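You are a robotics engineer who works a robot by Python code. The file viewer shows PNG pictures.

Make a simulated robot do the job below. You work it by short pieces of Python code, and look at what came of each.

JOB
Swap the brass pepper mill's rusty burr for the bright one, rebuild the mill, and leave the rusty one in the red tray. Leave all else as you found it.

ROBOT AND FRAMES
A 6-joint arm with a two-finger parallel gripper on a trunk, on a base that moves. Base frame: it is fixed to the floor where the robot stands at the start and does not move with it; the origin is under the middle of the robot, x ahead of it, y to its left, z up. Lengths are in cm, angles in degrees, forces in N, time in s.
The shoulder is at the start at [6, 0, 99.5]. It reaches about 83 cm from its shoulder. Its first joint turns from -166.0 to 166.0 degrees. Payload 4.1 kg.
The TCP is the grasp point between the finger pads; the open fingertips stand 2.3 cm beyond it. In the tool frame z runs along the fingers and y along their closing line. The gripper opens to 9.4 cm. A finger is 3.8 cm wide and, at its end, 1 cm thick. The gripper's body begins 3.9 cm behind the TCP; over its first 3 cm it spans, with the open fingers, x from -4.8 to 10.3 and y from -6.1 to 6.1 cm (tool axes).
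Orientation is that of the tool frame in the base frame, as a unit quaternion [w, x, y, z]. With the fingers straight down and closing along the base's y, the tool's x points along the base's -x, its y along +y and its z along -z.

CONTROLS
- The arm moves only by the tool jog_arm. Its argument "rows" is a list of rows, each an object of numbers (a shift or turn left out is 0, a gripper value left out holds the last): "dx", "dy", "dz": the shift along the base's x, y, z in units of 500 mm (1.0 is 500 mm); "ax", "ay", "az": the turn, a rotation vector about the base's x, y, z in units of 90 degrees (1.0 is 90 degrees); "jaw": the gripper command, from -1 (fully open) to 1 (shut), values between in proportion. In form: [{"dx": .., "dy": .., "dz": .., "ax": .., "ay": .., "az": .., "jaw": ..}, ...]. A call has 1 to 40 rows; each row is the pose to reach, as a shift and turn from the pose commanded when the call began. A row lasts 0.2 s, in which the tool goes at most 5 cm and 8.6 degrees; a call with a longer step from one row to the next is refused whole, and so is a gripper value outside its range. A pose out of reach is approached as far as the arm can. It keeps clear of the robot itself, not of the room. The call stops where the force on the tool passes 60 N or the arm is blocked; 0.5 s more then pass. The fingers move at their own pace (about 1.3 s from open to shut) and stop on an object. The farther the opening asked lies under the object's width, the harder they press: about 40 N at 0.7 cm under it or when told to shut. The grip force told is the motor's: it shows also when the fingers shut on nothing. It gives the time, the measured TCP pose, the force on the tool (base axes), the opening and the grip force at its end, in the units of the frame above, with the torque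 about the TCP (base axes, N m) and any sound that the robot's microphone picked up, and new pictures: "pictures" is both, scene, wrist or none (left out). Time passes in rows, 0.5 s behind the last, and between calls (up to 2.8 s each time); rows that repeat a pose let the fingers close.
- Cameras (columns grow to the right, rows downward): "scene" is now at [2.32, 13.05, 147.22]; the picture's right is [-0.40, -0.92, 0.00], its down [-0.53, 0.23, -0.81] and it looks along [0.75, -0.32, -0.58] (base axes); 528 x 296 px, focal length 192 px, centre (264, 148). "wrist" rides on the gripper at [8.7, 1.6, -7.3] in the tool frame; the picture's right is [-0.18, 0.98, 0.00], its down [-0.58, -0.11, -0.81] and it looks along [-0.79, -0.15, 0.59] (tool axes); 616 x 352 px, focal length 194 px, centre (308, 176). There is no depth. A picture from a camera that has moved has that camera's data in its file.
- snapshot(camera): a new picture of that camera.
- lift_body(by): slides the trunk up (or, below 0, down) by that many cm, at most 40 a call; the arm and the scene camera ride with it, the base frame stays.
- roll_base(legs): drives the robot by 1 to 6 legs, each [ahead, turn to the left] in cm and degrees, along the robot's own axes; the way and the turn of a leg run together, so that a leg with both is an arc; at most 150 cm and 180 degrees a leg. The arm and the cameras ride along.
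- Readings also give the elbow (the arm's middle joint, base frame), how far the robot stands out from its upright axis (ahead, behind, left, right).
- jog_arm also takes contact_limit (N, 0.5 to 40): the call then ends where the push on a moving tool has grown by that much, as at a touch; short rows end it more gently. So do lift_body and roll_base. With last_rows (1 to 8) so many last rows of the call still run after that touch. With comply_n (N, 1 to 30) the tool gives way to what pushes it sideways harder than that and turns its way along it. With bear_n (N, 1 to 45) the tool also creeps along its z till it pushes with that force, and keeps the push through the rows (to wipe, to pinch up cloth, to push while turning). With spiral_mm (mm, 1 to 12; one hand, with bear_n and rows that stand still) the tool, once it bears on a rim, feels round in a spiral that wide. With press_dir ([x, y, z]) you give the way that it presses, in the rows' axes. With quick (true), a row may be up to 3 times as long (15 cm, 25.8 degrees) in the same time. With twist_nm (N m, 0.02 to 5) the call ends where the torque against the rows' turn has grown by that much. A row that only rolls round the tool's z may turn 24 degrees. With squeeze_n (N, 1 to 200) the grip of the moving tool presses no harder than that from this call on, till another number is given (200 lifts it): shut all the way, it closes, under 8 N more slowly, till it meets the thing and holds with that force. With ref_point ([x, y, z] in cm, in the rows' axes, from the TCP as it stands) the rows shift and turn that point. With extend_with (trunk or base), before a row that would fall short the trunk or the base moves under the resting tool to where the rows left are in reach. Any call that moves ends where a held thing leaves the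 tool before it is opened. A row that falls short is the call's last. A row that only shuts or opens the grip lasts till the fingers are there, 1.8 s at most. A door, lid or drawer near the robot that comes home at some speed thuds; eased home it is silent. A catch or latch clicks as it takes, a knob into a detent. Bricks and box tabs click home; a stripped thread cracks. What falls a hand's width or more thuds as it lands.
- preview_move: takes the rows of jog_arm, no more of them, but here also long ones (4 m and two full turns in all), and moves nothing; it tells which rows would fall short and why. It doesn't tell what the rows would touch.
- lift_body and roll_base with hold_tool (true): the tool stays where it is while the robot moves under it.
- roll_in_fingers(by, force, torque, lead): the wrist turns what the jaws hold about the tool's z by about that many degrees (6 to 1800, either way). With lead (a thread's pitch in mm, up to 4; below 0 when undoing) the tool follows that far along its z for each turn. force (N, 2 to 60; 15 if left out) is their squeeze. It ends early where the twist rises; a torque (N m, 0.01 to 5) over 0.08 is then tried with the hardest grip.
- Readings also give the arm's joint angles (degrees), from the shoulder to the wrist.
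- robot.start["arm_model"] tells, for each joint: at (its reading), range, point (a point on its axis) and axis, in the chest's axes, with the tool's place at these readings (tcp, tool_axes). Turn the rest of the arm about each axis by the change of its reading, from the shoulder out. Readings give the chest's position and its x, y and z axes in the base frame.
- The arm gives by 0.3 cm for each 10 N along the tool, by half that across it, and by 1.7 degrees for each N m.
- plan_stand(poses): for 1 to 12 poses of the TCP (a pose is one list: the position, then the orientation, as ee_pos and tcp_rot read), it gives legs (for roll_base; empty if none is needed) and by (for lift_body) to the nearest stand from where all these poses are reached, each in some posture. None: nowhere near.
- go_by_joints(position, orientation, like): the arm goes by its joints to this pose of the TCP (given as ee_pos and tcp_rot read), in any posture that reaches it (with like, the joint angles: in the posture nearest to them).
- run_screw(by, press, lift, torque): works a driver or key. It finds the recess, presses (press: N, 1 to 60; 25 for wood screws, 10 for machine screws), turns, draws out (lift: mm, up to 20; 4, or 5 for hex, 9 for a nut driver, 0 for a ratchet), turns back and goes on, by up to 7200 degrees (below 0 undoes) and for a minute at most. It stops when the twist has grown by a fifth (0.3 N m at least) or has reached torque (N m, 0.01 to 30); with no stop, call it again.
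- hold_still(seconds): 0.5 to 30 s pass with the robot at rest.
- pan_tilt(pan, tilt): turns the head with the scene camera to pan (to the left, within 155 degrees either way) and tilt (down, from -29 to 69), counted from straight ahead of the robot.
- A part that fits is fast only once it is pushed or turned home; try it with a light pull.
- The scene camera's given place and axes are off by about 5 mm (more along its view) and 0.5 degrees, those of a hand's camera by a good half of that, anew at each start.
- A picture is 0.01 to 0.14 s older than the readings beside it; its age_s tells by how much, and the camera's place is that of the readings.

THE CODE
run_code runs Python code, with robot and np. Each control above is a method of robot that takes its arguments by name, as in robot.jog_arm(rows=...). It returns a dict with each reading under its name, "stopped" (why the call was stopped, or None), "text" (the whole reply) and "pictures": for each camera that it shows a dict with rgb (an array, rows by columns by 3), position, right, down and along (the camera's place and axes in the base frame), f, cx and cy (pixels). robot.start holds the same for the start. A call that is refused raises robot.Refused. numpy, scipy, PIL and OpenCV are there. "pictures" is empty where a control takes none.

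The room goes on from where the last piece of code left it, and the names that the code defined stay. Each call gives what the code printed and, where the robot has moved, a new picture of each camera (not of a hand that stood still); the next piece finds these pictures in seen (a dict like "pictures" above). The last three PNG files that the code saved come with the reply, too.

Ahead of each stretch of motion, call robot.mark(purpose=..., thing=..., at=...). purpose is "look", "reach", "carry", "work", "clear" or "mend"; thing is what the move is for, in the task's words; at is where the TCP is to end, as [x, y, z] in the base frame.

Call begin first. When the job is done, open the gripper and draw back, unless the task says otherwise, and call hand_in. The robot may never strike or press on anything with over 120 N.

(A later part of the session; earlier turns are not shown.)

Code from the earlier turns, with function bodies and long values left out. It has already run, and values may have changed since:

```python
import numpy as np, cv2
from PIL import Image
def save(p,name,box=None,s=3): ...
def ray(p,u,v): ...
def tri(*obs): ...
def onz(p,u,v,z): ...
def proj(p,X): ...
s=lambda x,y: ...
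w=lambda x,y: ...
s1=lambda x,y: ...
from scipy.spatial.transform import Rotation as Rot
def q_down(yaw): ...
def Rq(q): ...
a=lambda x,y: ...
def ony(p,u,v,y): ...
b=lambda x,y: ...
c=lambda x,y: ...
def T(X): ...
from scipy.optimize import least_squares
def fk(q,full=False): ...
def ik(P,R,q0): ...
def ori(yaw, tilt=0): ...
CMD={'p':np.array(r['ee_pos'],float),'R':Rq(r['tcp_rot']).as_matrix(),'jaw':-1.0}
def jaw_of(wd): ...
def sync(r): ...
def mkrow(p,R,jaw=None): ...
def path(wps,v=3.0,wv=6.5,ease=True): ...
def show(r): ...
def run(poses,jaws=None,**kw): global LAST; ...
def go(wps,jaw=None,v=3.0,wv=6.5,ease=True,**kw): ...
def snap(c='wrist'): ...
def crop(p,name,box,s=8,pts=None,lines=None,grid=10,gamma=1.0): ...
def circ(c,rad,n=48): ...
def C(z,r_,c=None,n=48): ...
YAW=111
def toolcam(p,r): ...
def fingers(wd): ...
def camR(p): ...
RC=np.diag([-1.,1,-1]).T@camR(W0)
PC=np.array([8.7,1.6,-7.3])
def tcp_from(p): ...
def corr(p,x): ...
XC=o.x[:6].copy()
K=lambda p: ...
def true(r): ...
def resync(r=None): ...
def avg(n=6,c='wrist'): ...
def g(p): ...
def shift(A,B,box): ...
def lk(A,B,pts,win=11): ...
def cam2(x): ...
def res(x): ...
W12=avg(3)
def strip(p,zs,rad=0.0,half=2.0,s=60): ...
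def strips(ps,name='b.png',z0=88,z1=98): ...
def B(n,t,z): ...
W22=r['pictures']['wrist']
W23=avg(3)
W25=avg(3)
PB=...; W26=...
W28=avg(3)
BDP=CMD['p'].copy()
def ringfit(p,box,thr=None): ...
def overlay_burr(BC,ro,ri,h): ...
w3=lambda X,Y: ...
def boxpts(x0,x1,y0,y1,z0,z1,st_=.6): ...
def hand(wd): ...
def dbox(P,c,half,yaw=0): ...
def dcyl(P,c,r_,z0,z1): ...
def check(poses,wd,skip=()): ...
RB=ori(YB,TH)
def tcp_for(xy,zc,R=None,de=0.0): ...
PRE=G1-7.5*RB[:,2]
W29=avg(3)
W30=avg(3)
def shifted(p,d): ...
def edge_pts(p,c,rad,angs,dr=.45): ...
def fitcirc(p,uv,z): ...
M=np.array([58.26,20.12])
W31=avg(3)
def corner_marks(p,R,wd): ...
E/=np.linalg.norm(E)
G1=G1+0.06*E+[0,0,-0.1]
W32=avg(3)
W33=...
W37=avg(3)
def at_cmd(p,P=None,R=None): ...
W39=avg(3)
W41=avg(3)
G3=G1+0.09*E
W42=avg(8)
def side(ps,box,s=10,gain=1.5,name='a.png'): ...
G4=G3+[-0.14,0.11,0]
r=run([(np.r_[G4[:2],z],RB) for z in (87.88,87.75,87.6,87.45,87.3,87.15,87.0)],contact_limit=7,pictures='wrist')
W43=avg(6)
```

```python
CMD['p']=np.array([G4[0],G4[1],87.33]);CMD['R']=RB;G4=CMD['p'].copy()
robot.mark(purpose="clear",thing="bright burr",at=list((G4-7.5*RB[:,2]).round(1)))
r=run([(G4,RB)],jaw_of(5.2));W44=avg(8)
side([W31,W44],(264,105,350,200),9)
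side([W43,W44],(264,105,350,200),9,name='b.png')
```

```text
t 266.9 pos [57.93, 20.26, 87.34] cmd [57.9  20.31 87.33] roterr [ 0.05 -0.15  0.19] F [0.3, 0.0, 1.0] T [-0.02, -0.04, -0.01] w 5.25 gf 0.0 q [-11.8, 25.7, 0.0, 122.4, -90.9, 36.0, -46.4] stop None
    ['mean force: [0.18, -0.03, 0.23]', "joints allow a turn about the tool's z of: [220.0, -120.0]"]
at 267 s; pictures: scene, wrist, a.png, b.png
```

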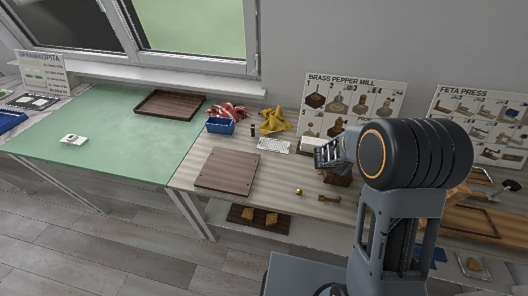

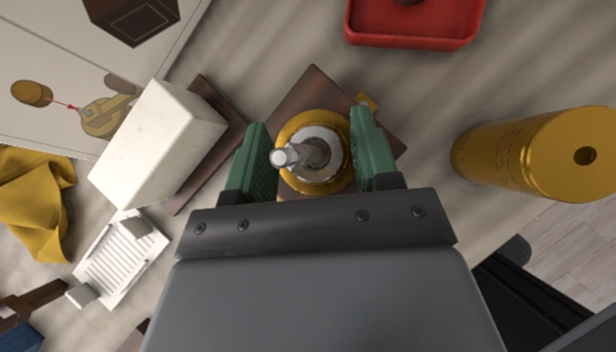

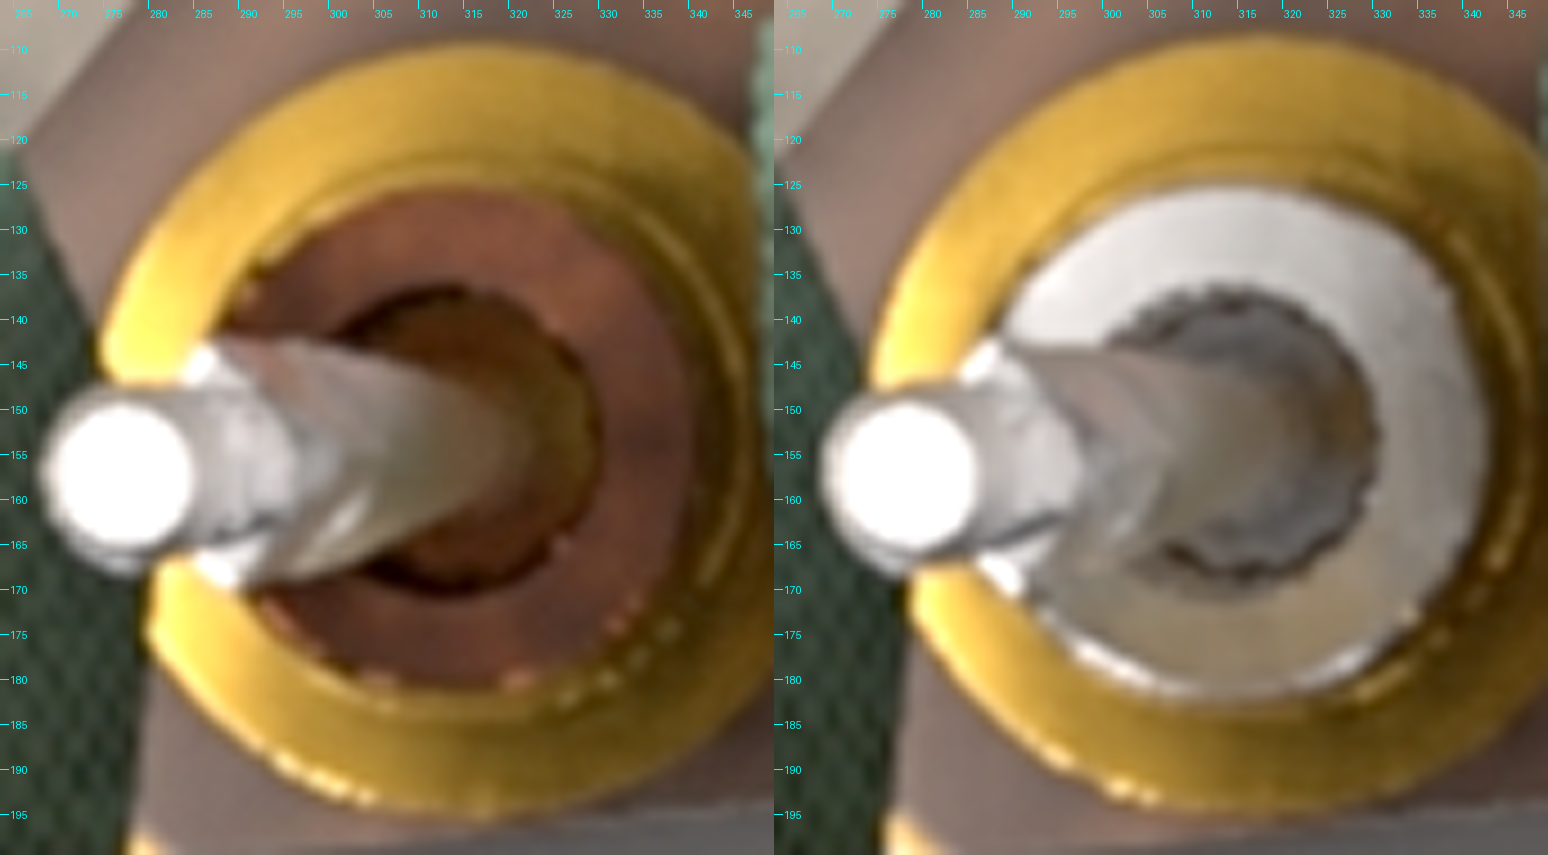

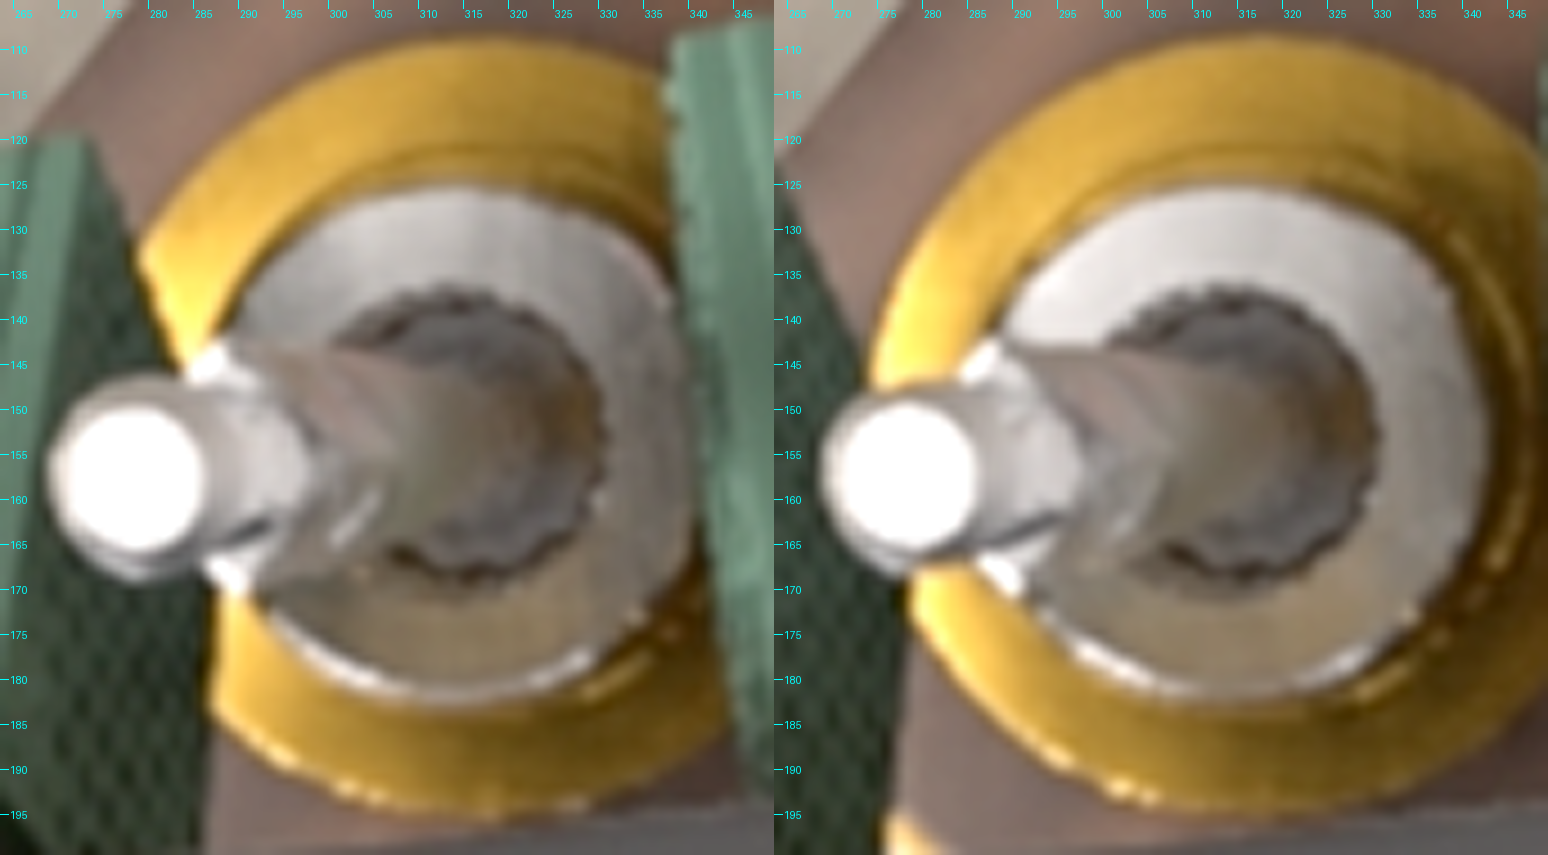

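```python
ps=path([(G4-4*RB[:,2],RB),(PRE,RB),(BDP+[-.8,5,7],ori(YAW+16,14)),(BDP+[0,0,3.8],ori(YAW))],v=2.5)
check(ps,5.2);check(ps[4:],7)
n0=int(np.argmin([np.linalg.norm(p-PRE) for p,_ in ps]))+1
r=run(ps[:n0],pictures='wrist');W45=avg(4);print(true(r))
side([W30,W45],(275,55,355,140),9)
```

```text
16 {'shaft': (1.79, 'rail', 0), 'base': (1.88, 'fing', 0), 'body': (1.38, 'fing', 15), 'crank': (6.8, 'box', 0), 'nut': (11.83, 'box', 0), 'butter': (4.88, 'fing', 0), 'bench': (7.03, 'fing', 0), 'press': (6.26, 'cam', 15)} q [  17.   13.    0.  123.    0.   44. -107.] maxstep [4. 4. 0. 2. 9. 2. 6.]
12 {'shaft': (2.14, 'fing', 3), 'base': (5.77, 'fing', 10), 'body': (1.55, 'fing', 11), 'crank': (8.21, 'fing', 2), 'nut': (13.34, 'box', 0), 'butter': (10.27, 'fing', 0), 'bench': (9.33, 'fing', 11), 'press': (6.26, 'cam', 11)} q [  17.   13.    0.  123.    0.   44. -107.] maxstep [4. 2. 0. 1. 8. 2. 6.]
t 268.2 pos [52.73, 22.2, 92.62] cmd [52.61 22.21 92.45] roterr [0.07 0.04 0.13] F [-0.1, -0.5, -0.6] T [0.01, 0.01, 0.02] w 5.25 gf 0.1 q [-19.0, 14.0, 0.0, 127.3, -75.4, 40.7, -56.9] stop None
    ["joints allow a turn about the tool's z of: [230.0, -110.0]"]
[52.72 22.17 92.69]
at 268 s; pictures: scene, wrist, a.png
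```

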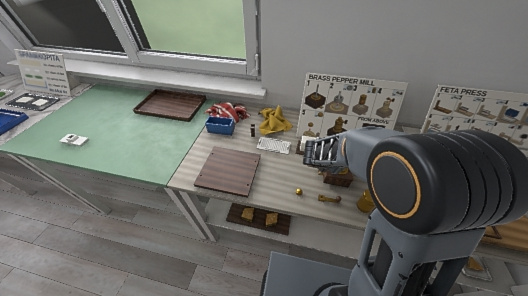

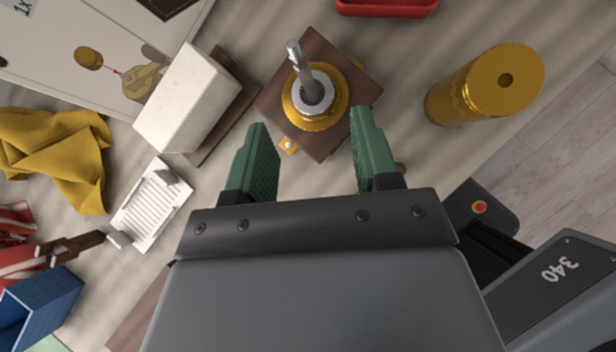

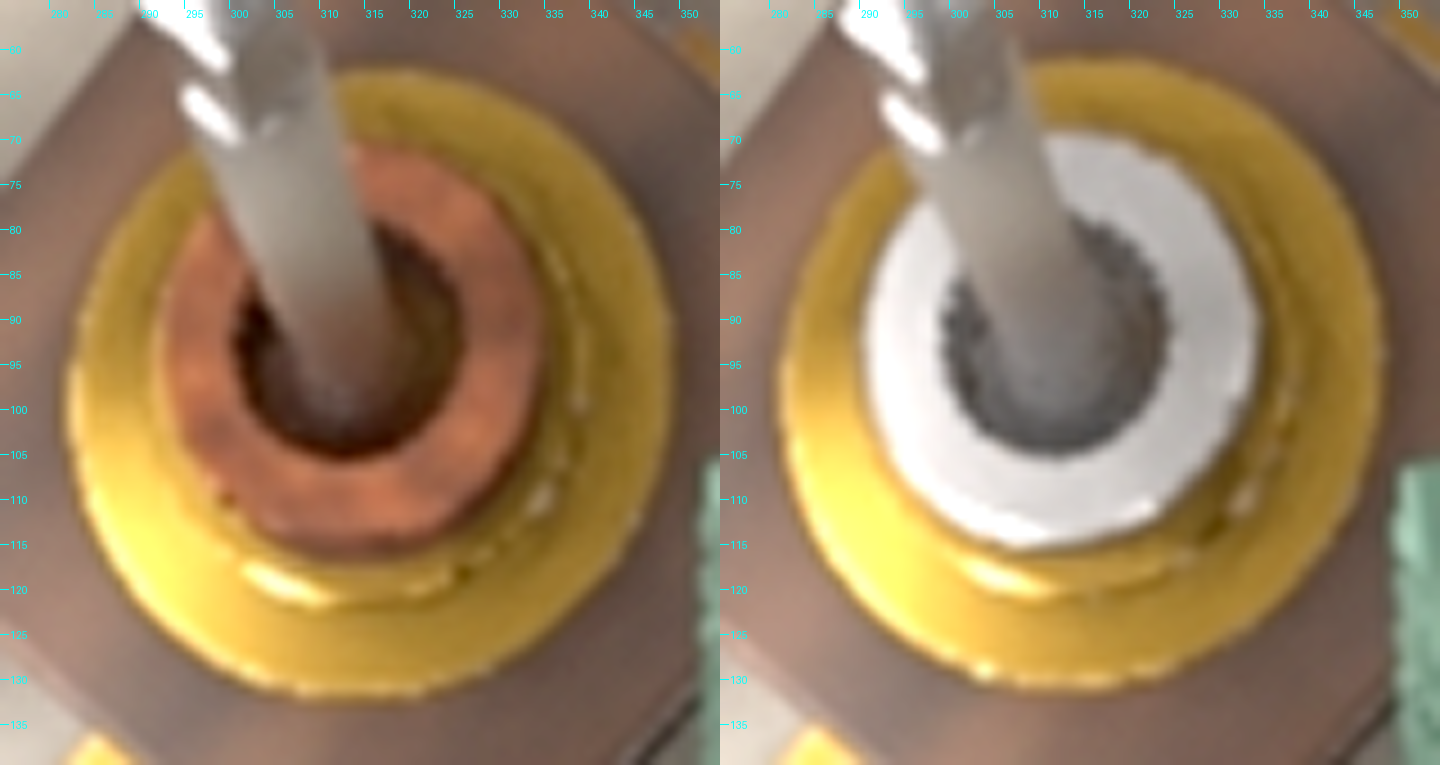

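```python
robot.mark(purpose="reach",thing="brass body of the pepper mill",at=list(BDP.round(1)))
ps=path([(BDP+[-.8,5,7],ori(YAW+16,14)),(BDP+[0,0,3.8],ori(YAW)),(BDP,ori(YAW))],v=2.3)
check(ps,7)
r=run(ps,jaw_of(7.0),pictures='both');W46=avg(4);print(true(r))
for n,bx in dict(hole=(298,152,324,172),far=(290,176,330,192),low=(290,48,330,62),left=(260,140,272,170)).items(): print(n,shift(g(W29),g(W46),bx))
side([W29,W46],(240,40,390,200),5,gain=1.1)
```

```text
14 {'shaft': (1.9, 'fing', 2), 'base': (4.0, 'fing', 13), 'body': (0.71, 'fing', 11), 'crank': (7.49, 'fing', 13), 'nut': (13.13, 'box', 0), 'butter': (10.13, 'fing', 0), 'bench': (5.53, 'fing', 13), 'press': (5.5, 'cam', 12)} q [  17.   18.    0.  124.    0.   38. -107.] maxstep [5. 3. 0. 1. 8. 3. 6.]
t 271.4 pos [50.97, 6.59, 85.82] cmd [51.    6.58 85.88] roterr [-0.22 -0.12  0.28] F [-0.1, -0.2, 0.6] T [0.0, 0.04, 0.01] w 6.96 gf 0.0 q [17.3, 18.6, 0.0, 123.7, -0.4, 37.7, -106.6] stop None
    ["joints allow a turn about the tool's z of: [280.0, -60.0]"]
[51.09  6.63 85.94]
hole [ 1.  -1.2  0.1]
far [ 0.98 -0.6   0.3 ]
low [ 0.94 -1.2  -0.7 ]
left [ 0.89 -1.4  -0.6 ]
at 271 s; pictures: scene, wrist, a.png
```

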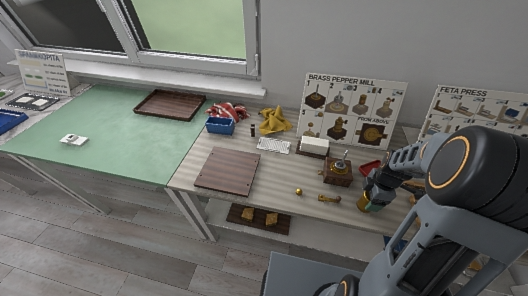

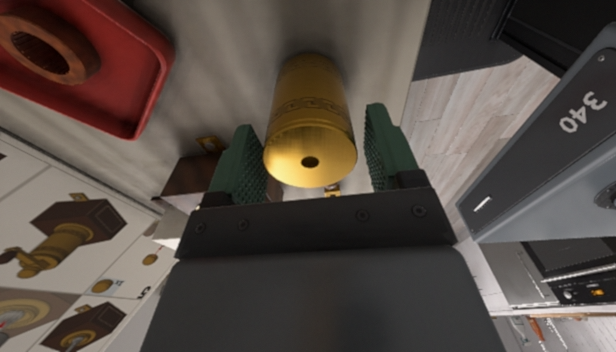

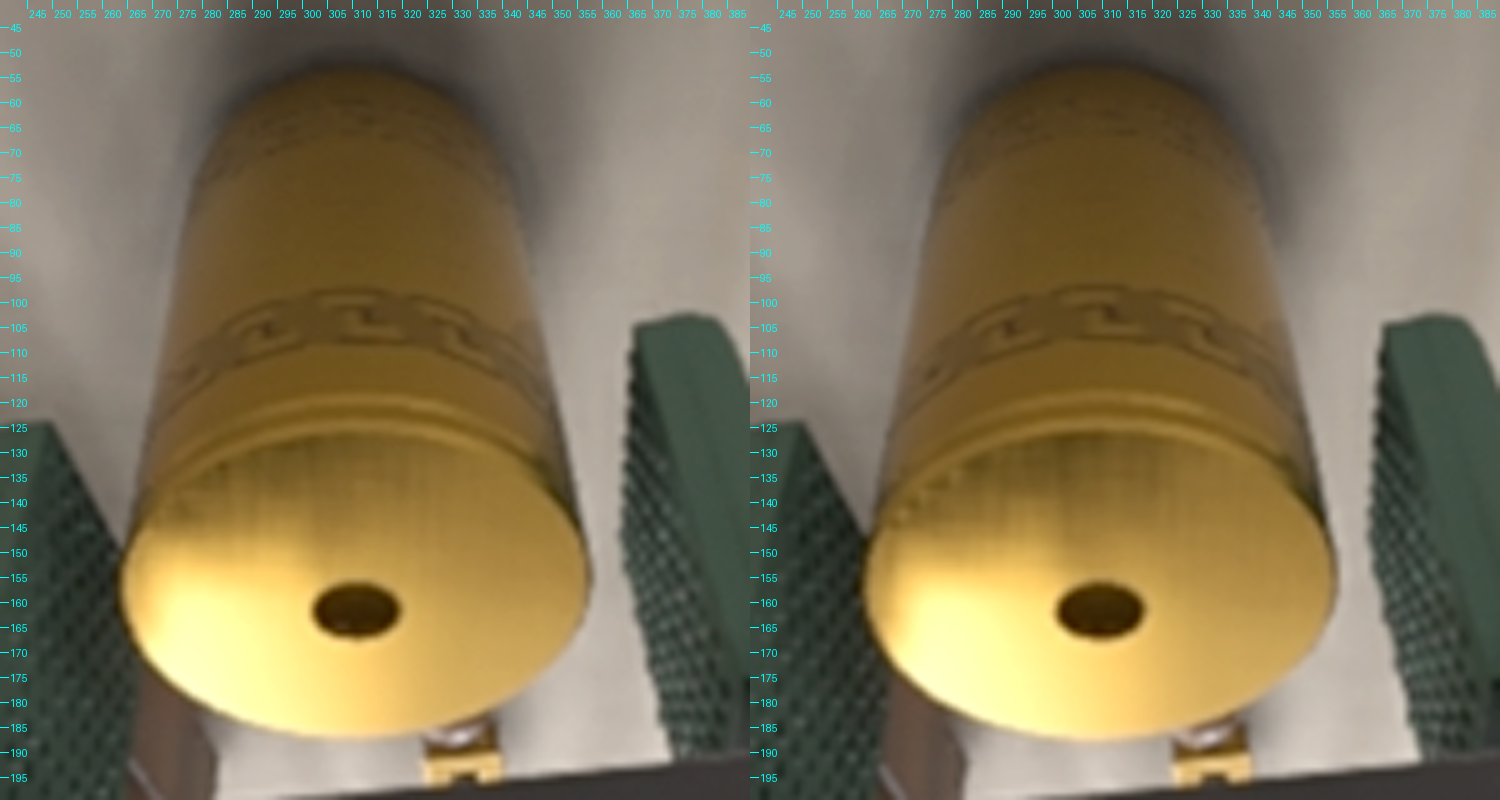

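```python
r=run([(BDP+[.05,.02,0],ori(YAW))]*4,[1.0]*4,squeeze_n=200)
PB2=PB+[0.05,0.02,0]
robot.mark(purpose="carry",thing="brass body of the pepper mill",at=list(PB2.round(1)))
if 5.4<r['grip_width']<5.8:
    r=go([(BDP+[0,0,8],ori(YAW)),(BDP+[1.2,2.2,16.8],ori(YAW)),(PB2+[-2.5,-4.7,12.4],ori(YAW)),(PB2+[0,0,11.6],ori(YAW)),(PB2+[0,0,8],ori(YAW)),(PB2+[0,0,3.9],ori(YAW))],v=2.5,pictures='wrist')
    W47=avg(4);print(true(r))
    for n,bx in dict(hole=(298,152,324,172),low=(290,52,330,62),band=(290,95,330,112)).items(): print(n,shift(g(W28),g(W47),bx))
    for n,p,P in(('W25',W25,PB),('W26',W26,PB+[0,0,2.6]),('W47',W47,CMD['p'])):
        A=at_cmd(p,P);uv=edge_pts(A,[*M,83.75],3.41,np.r_[-160:20:6]);print(n,P,fitcirc(A,uv,83.75).round(2))
    side([W26,W47],(240,15,390,200),5,gain=1.1)
```

```text
t 272.8 pos [51.04, 6.7, 85.96] cmd [51.05  6.6  85.88] roterr [-0.06 -0.09  0.28] F [-0.7, -0.4, 0.0] T [-0.06, -0.02, 0.0] w 5.58 gf 40.1 q [17.4, 18.5, 0.0, 123.6, -0.2, 37.9, -106.8] stop None
    ['mean force: [-0.16, -0.06, 0.38]', "joints allow a turn about the tool's z of: [280.0, -60.0]"]
t 276.8 pos [58.18, 20.03, 95.58] cmd [58.28 20.21 95.6 ] roterr [-0.03  0.16  0.1 ] F [-0.2, 0.1, -3.1] T [-0.02, 0.01, 0.02] w 5.58 gf 40.0 q [1.4, 23.4, 0.0, 96.0, 0.0, 60.6, -91.0] stop None
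    ["joints allow a turn about the tool's z of: [260.0, -80.0]"]
[58.23 20.16 95.64]
hole [ 0.99 -0.3  -1.4 ]
low [ 0.64 -2.6  -4.2 ]
band [ 0.98 -0.4  -1.9 ]
W25 [58.22615 20.1919  91.7    ] [58.31 20.13  3.37]
W26 [58.22615 20.1919  94.3    ] [58.3  20.24  3.37]
W47 [58.27615 20.2119  95.6    ] [58.33 20.27  3.37]
at 277 s; pictures: scene, wrist, a.png
```

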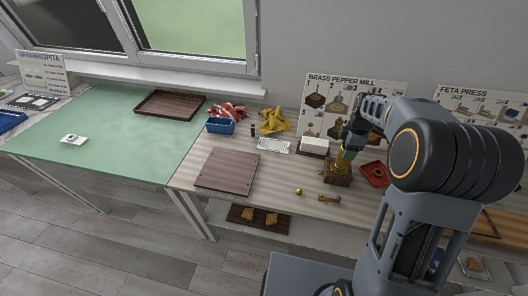

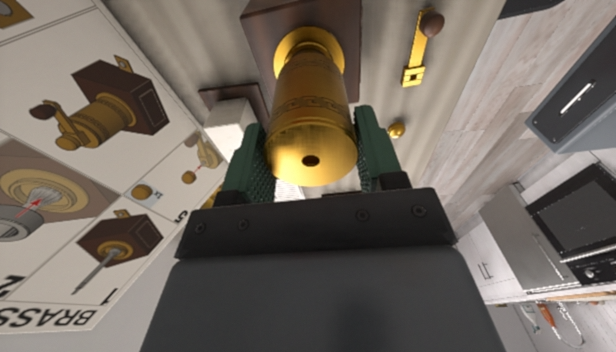

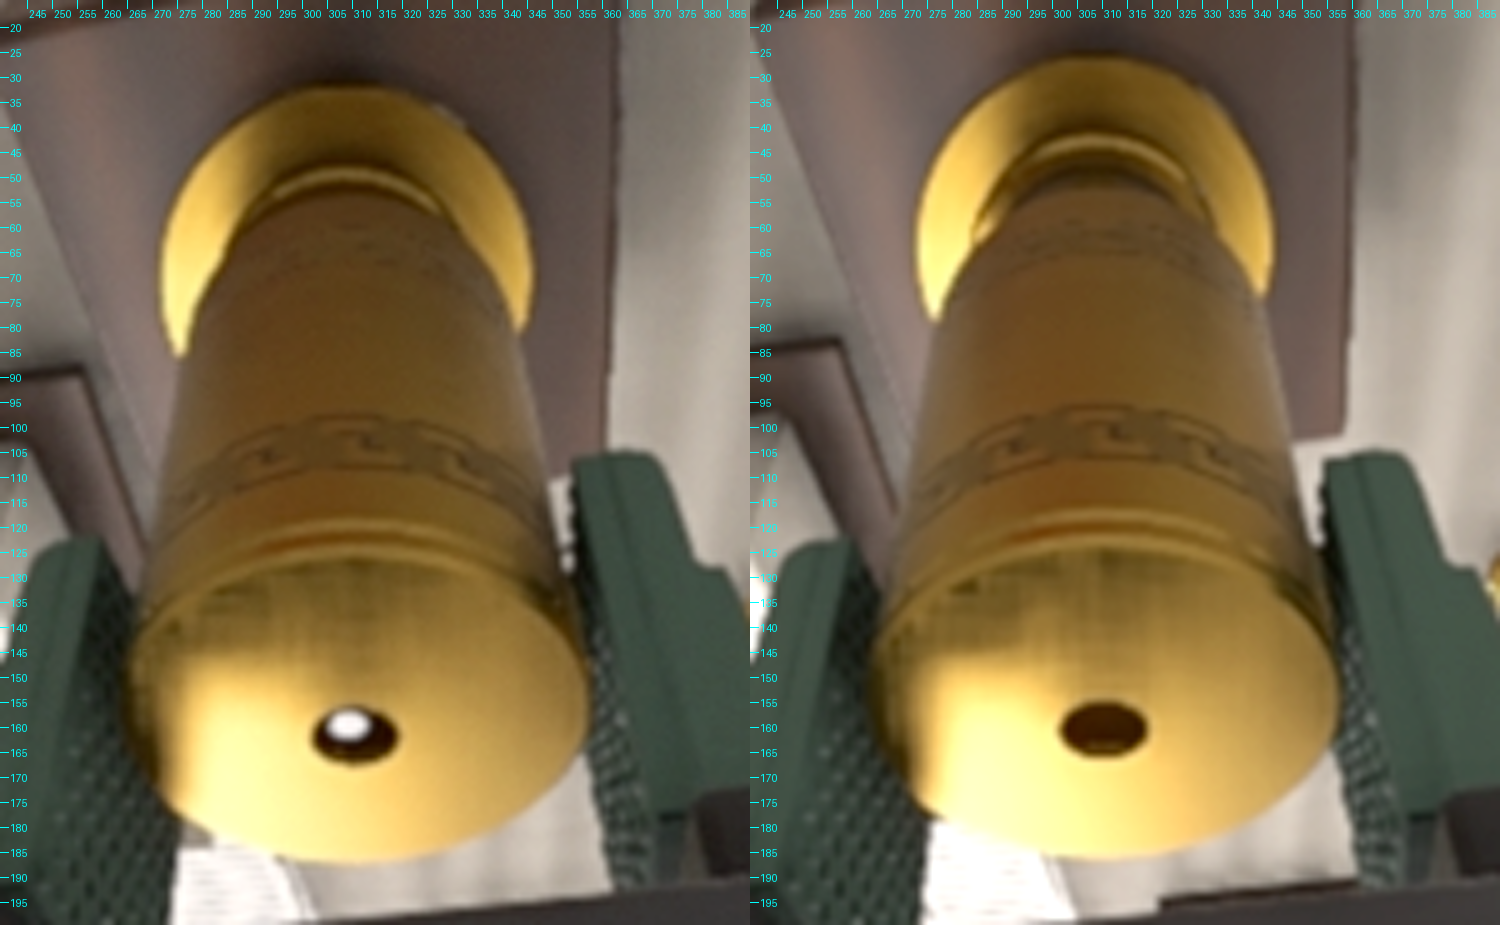

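```python
PB3=np.array([58.26,20.33,91.7])
r=run([(PB3+[0,0,dz],ori(YAW)) for dz in (3.4,3.0,2.6,2.2,1.8,1.45,1.1,.8,.5,.25,.05,-.15,-.35)],contact_limit=7,pictures='wrist')
W48=avg(4);print(true(r))
side([W25,W48],(240,25,390,205),5,gain=1.1)
```

```text
t 280.2 pos [58.16, 20.15, 91.61] cmd [58.16 20.15 91.61] roterr [0. 0. 0.] F [-0.5, 0.5, -1.7] T [0.0, 0.01, 0.0] w 5.58 gf 40.3 q [1.2, 26.7, 0.0, 98.2, 0.0, 55.1, -90.7] stop stopped in row 13: the force on the tool changed by as much as was asked; the commanded pose now lies on the row's line, as far along as the tool got
    ["joints allow a turn about the tool's z of: [260.0, -80.0]", "stopped in row 13: the force on the tool changed by as much as was asked; the commanded pose now lies on the row's line, as far along as the tool got"]
[58.21 20.3  91.75]
at 280 s; pictures: scene, wrist, a.png
```

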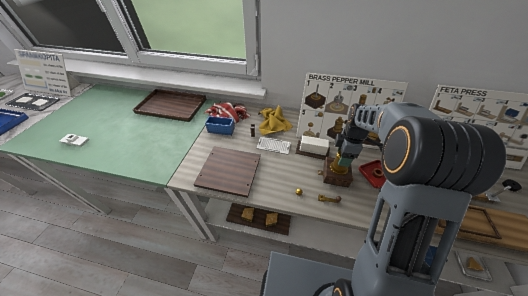

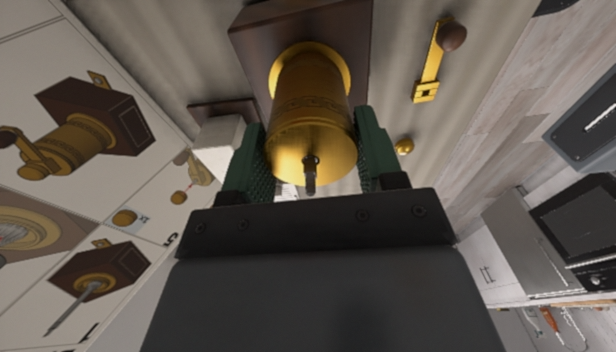

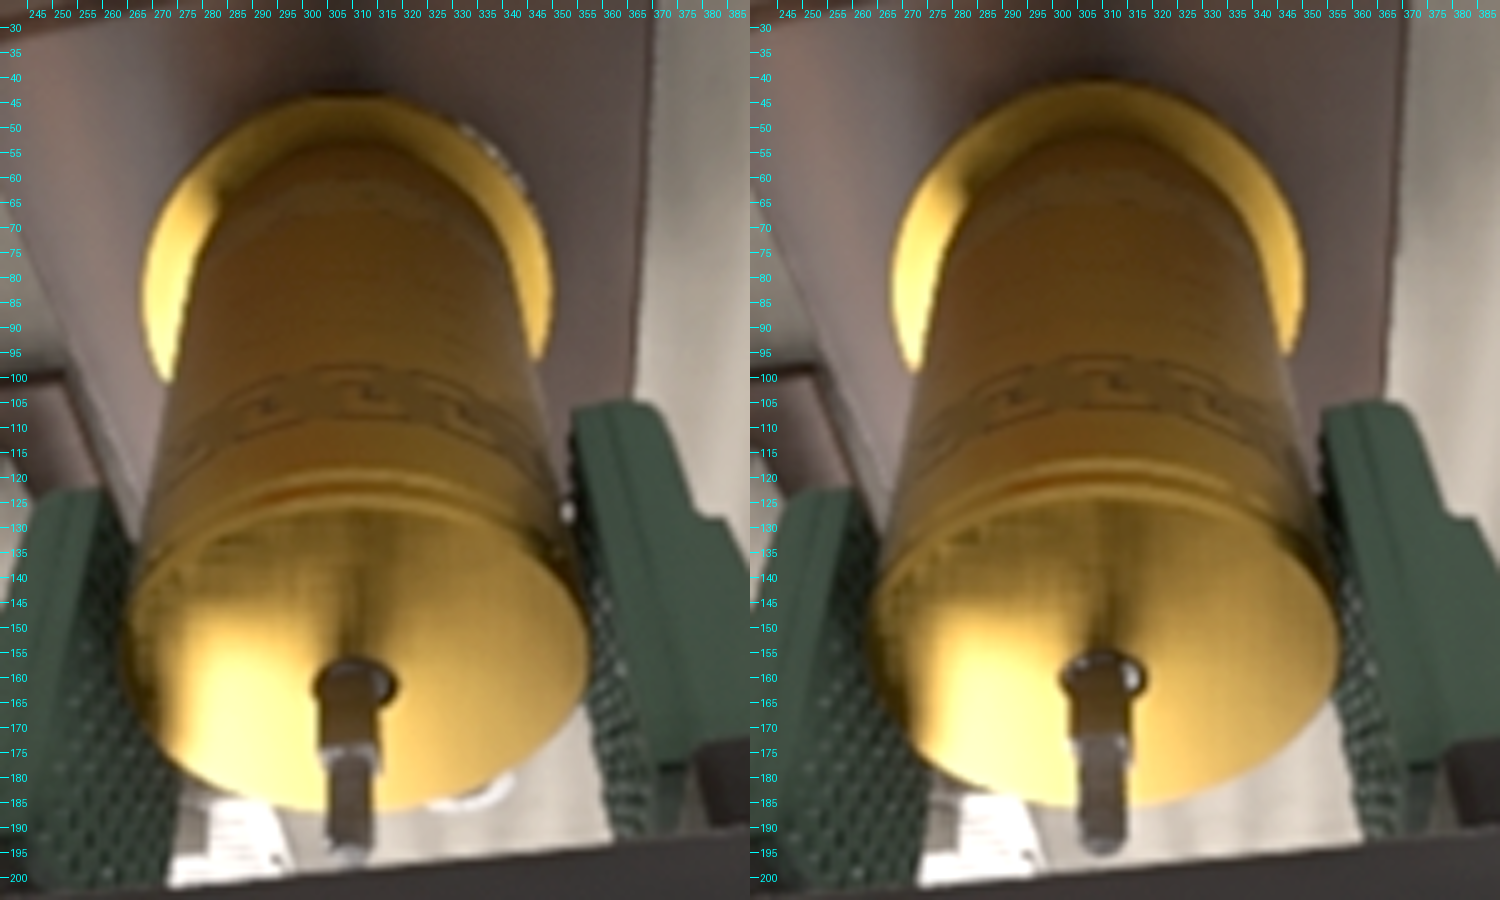

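```python
def tcam(x=XC):
    Tn=dict(position=PC+x[:3],f=193.6,cx=308,cy=176);Tn['right'],Tn['down'],Tn['along']=(RC@Rot.from_rotvec(np.radians(x[3:6])).as_matrix()).T;return Tn
TC=tcam()
f7=lambda X,Y:(235+(X+.5)/7-.5,10+(Y+.5)/7-.5)
feat=[ # W22 px, W23 px, tool z
 ((637,842),(635,820),1.38),((441,1052),(446,1022),1.38),((652,1022),(659,989),1.38),((532,953),(536,928),1.38),
 ((447,8),(441,5),2.2),((222,78),(222,80),2.2),((329,305),(335,337),-0.1)]
P0=[np.array(onz(TC,*f7(*a_),z)) for a_,_,z in feat];print(np.array(P0))
def tf(x,P):
    piv=np.array([1.05,0,2.7]);return (Rot.from_euler('yz',[x[0],x[1]],degrees=True).as_matrix()@(P-piv))+piv+[x[2],x[3],0]
def res(x): return np.ravel([(proj(TC,tf(x,P))-f7(*b_))*(0.5 if i==6 else 1) for i,(P,(_,b_,z)) in enumerate(zip(P0,feat))])
o=least_squares(res,np.zeros(4));print(o.x.round(2),o.fun.round(1));XK=o.x
side([W22,W23],(250,5,340,170),8,gain=1.3)
```

```text
[[ 1.14  1.14  1.38]
 [-1.19 -1.08  1.38]
 [-1.12  1.04  1.38]
 [ 0.02  0.05  1.38]
 [ 6.59  0.71  2.2 ]
 [ 6.52 -0.65  2.2 ]
 [ 6.1   0.07 -0.1 ]]
[ 5.58 -0.09  0.23  0.07] [ 1.3  1.6  0.1  0.7 -0.3  1.1  0.2  1.   1.  -0.9 -2.  -1.1  0.1  1.6]
at 280 s; pictures: a.png
```

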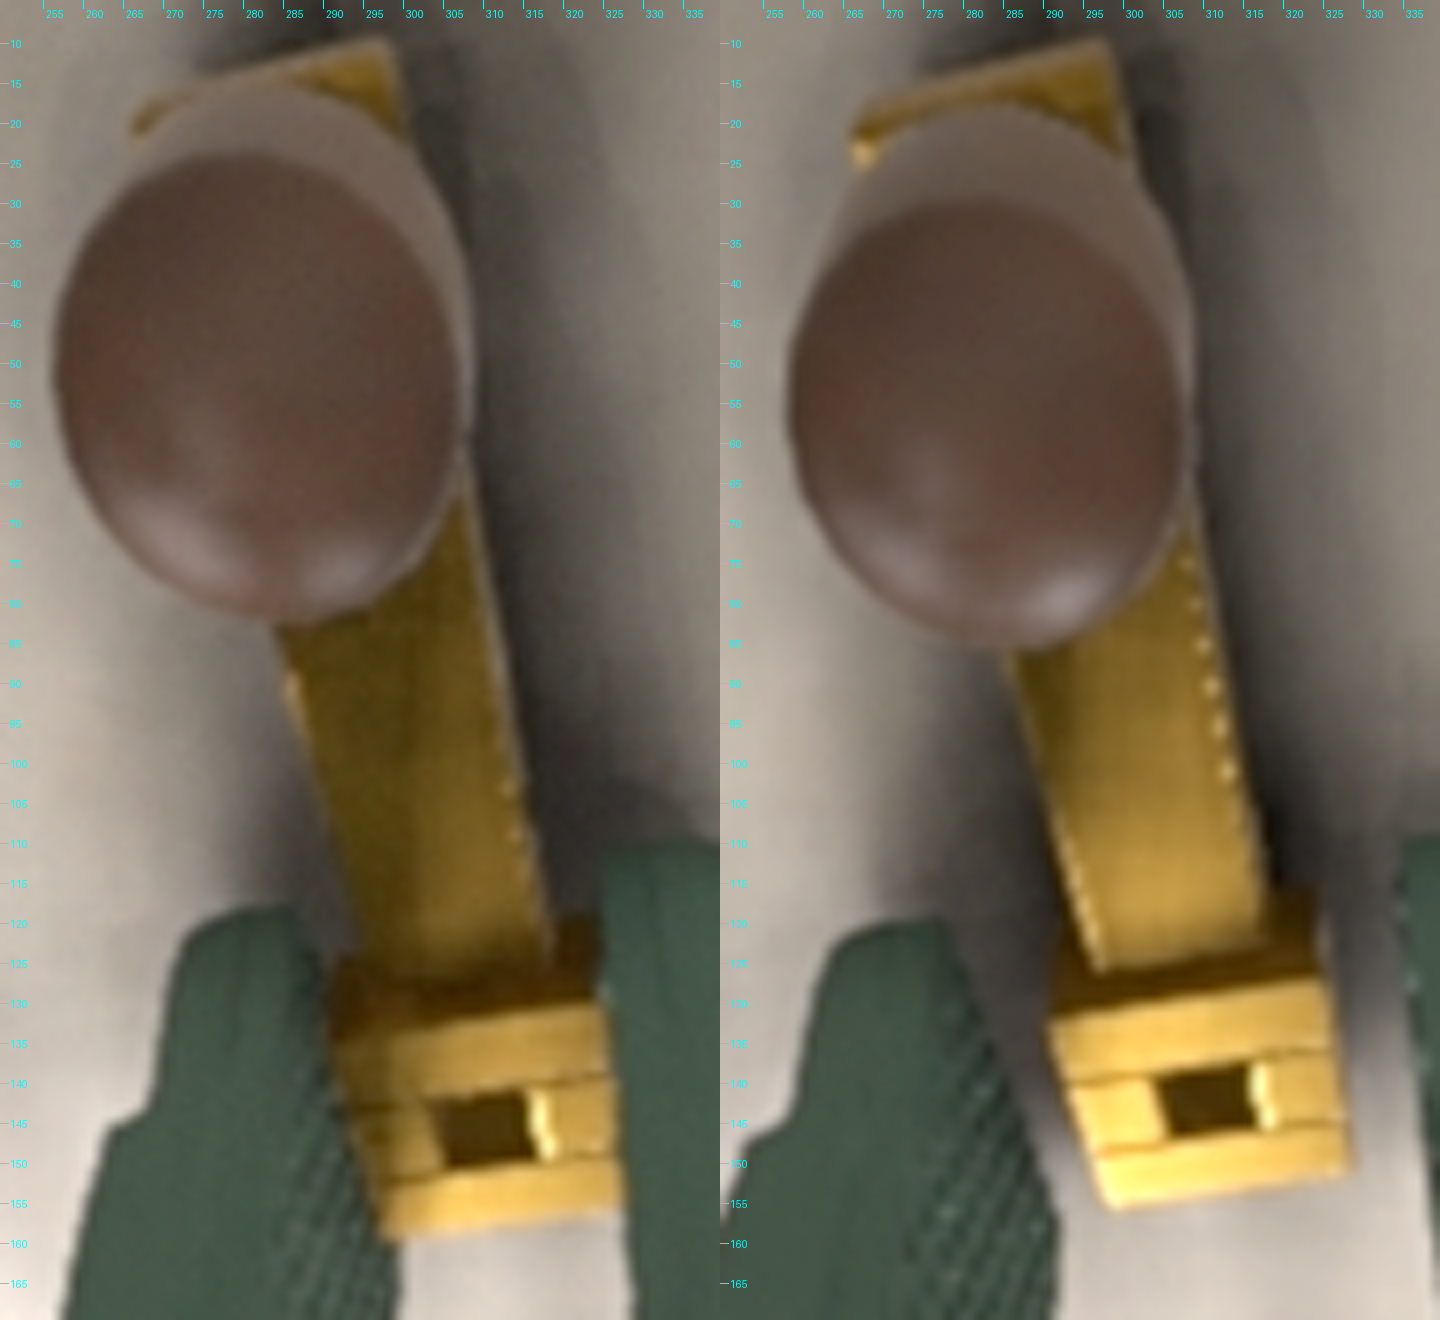

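```python
cA=crop(K(W48),'a.png',(400,5,480,110),12,gamma=.7,grid=5)
cB=crop(K(W37),'b.png',(520,40,616,140),12,gamma=.7,grid=5)
cC=crop(K(W12),'c.png',(215,95,335,180),11,gamma=.6,grid=5)
```

```text
at 280 s; pictures: a.png, b.png, c.png
```

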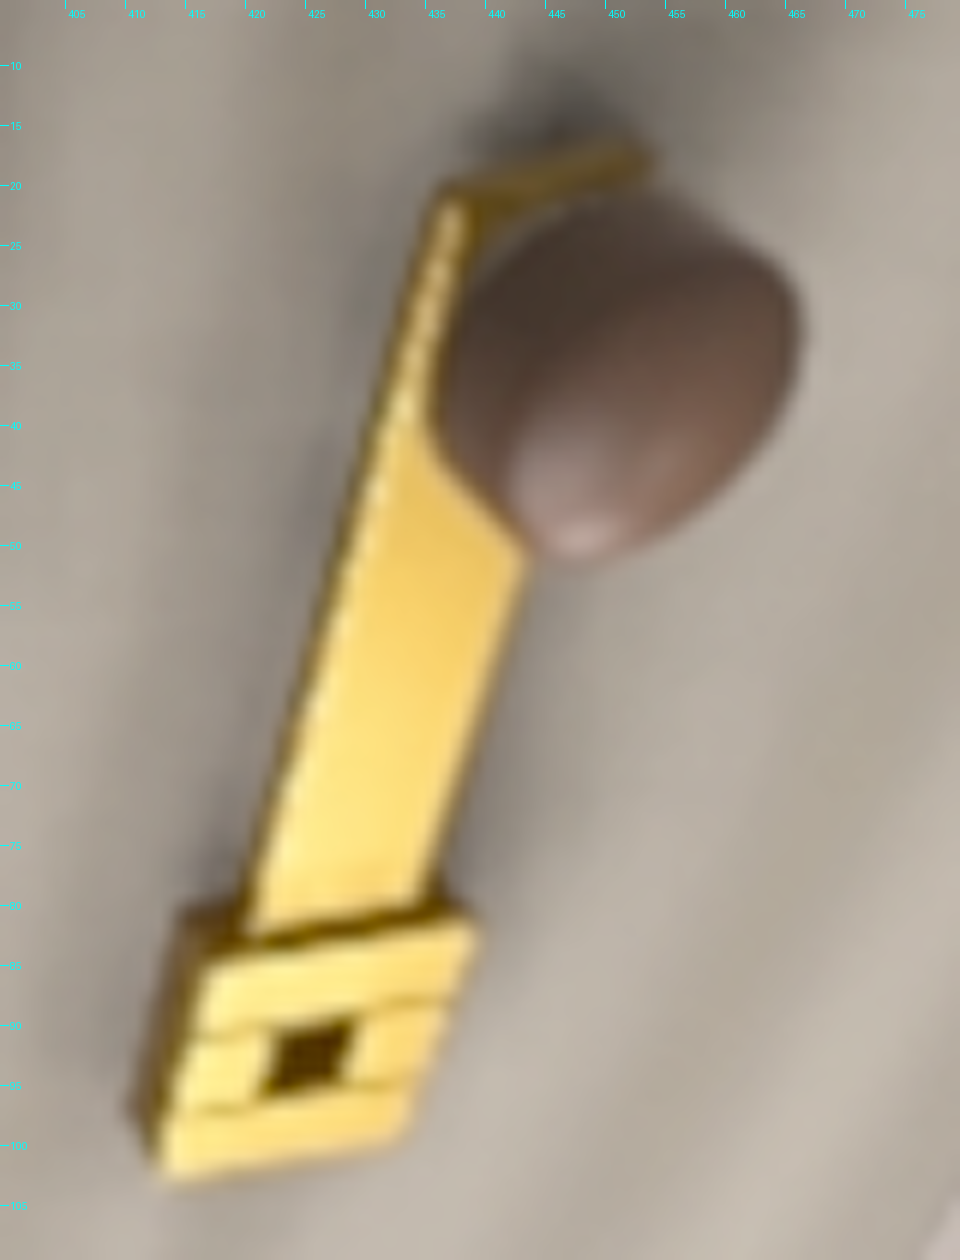

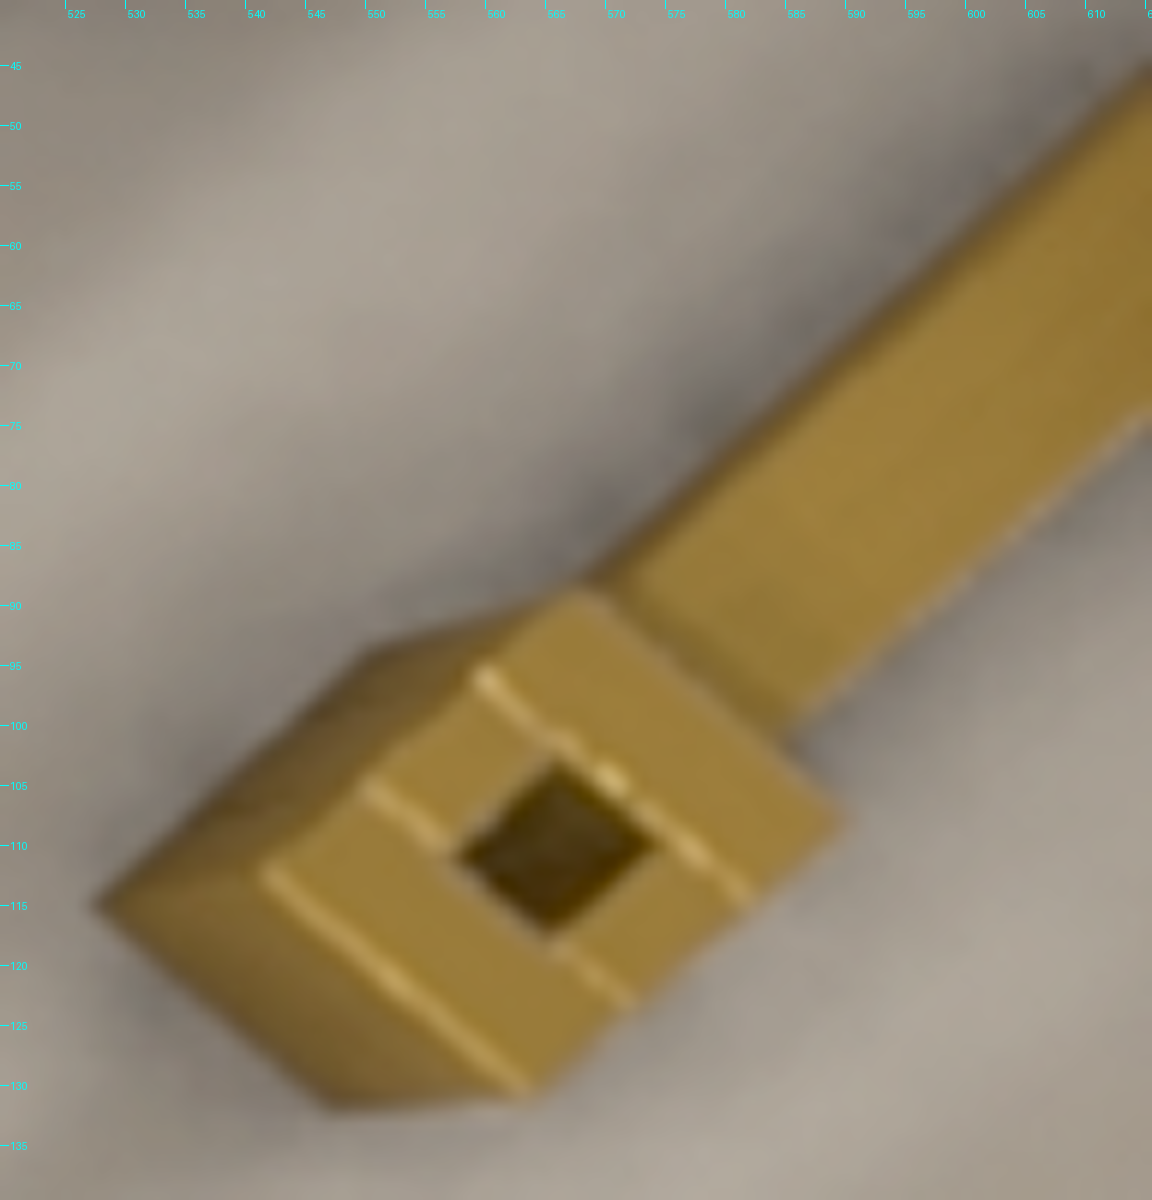

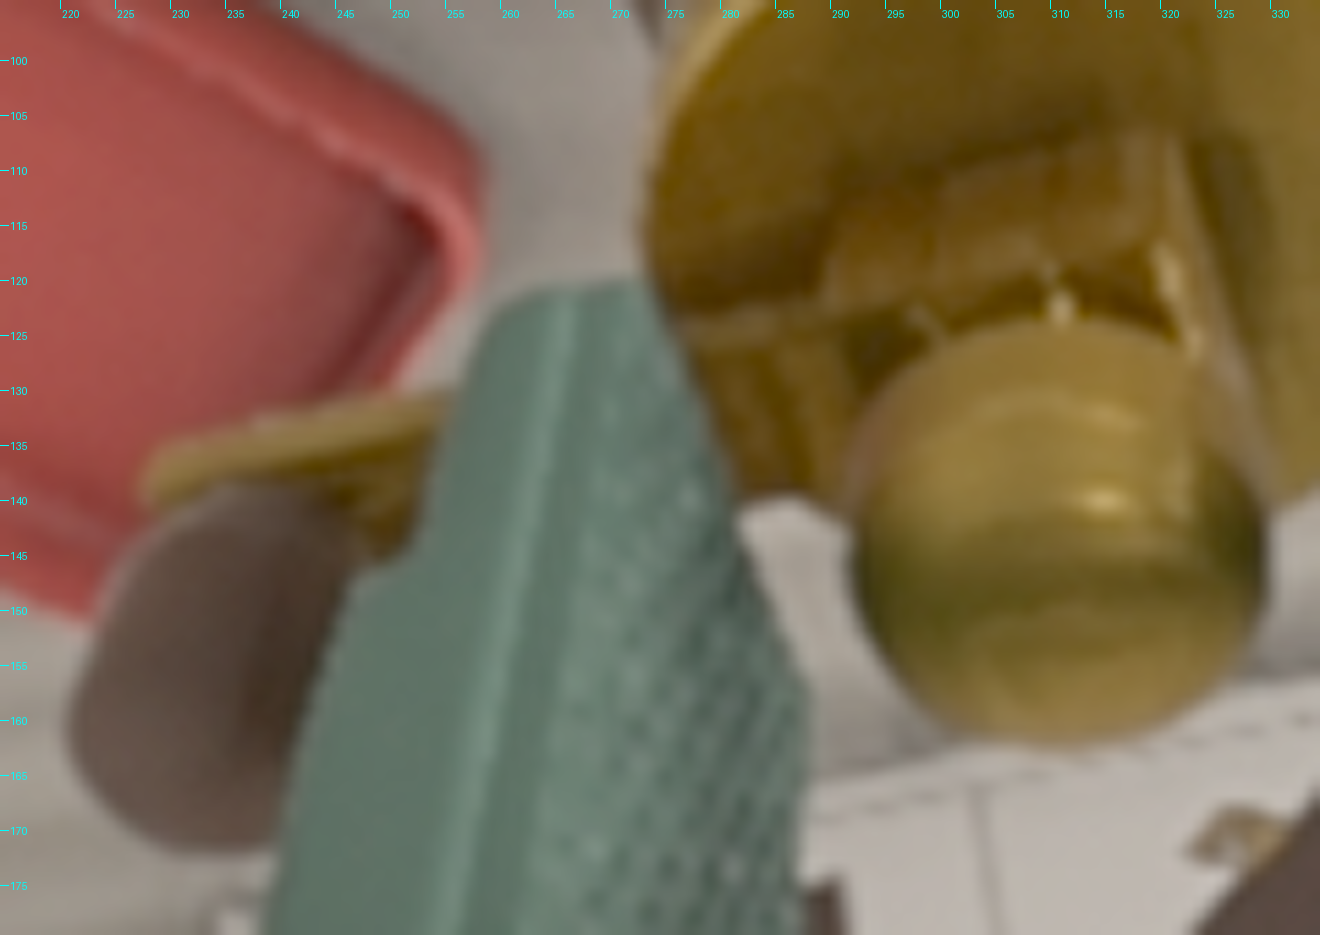

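```python
g8=lambda X,Y,o=0:(250+((X-o)+.5)/8-.5,5+(Y+.5)/8-.5)
# crank frame: x toward the knob, y = tool y at yaw 111 (toward the robot), z down, origin at the hub top's centre
def model(m):
    a_,h,t,L,w=m
    return dict(fR=[a_,a_,0],fL=[a_,-a_,0],bR=[-a_,a_,0],bL=[-a_,-a_,0],fLb=[a_,-a_,h],bLb=[-a_,-a_,h],bRb=[-a_,a_,h],fRb=[a_,a_,h],hole=[0,0,0],rootL=[a_,-w,t],rootR=[a_,w,t],tipL=[L,-w,t],tipR=[L,w,t])
A48=K(W48);A37=K(W37);A23=K(W23)
ob={'48':(A48,dict(fR=cA(484,916),fL=cA(200,960),bR=cA(405,1142),bL=cA(158,1183),fLb=cA(180,907),bLb=cA(125,1108),hole=cA(308,1057),rootL=cA(245,935),rootR=cA(422,903),tipL=cA(452,212),tipR=cA(655,162))),
 '37':(A37,dict(fR=cB(855,822),fL=cB(582,585),bL=cB(262,872),bR=cB(535,1103),bLb=cB(88,906),bRb=cB(335,1112),fLb=cB(372,648),hole=cB(555,850))),
 '23':(A23,{k:(None,)+g8(*v,720) for k,v in dict(fR=(1323,979),fL=(1048,1021),bR=(1355,1171),bL=(1110,1210),hole=(1212,1100),fRb=(1313,885),rootL=(1097,972),rootR=(1270,943),tipL=(852,137),tipR=(1110,53)).items()})}
ob22={k:g8(*v) for k,v in dict(fR=(604,1003),fL=(328,1042),bR=(622,1208),bL=(380,1243),hole=(490,1128),fRb=(598,915),fLb=(335,960),rootL=(372,1003),rootR=(553,975),tipL=(130,130),tipR=(393,47)).items()}
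def pose(x): return np.array(x[:3]),ori(x[3],x[4])@Rot.from_euler('x',x[5],degrees=True).as_matrix()
def res(x):
    md=model(x[:5]);p,R=pose(x[5:11]);out=[]
    for i,(A,o_) in enumerate(ob.values()):
        A=shifted(A,x[11+3*i:14+3*i])
        for k,(_,u,v) in o_.items(): out+=list((proj(A,p+R@md[k])-[u,v])/.6)
    R2=Rot.from_euler('zyx',x[23:26],degrees=True).as_matrix()
    for k,uv in ob22.items(): out+=list((proj(TC,x[20:23]+R2@md[k])-uv)/.6)
    return np.r_[out,x[11:20]/.12,(x[0]-1.09)/.02]
o=least_squares(res,np.r_[1.08,1.1,.4,6.6,.7,45,20.9,79.1,111,0,0,np.zeros(9),0,0,1.38,0,0,0]);sd=np.sqrt(np.diag(np.linalg.inv(o.jac.T@o.jac)))
print('model',o.x[:5].round(2));print('bench pose',o.x[5:11].round(2),sd[5:11].round(2));print('in hand',o.x[20:].round(2),sd[20:].round(2),np.sqrt(np.mean(o.fun**2)));print(o.x[11:20].round(2))
CK=o.x.copy()
```

```text
model [1.06 1.11 0.44 6.46 0.69]
bench pose [ 45.07  20.8   79.33 111.82  -0.21   0.13] [0.08 0.08 0.1  0.17 0.48 0.59]
in hand [ 0.16  0.06  1.22 -0.09 -4.67  0.74] [0.06 0.02 0.07 0.29 1.25 1.03] 0.7976324755104363
[-0.03  0.01  0.07 -0.11  0.06 -0.06  0.14 -0.07 -0.  ]
at 280 s; pictures: none, as the robot has not moved
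```

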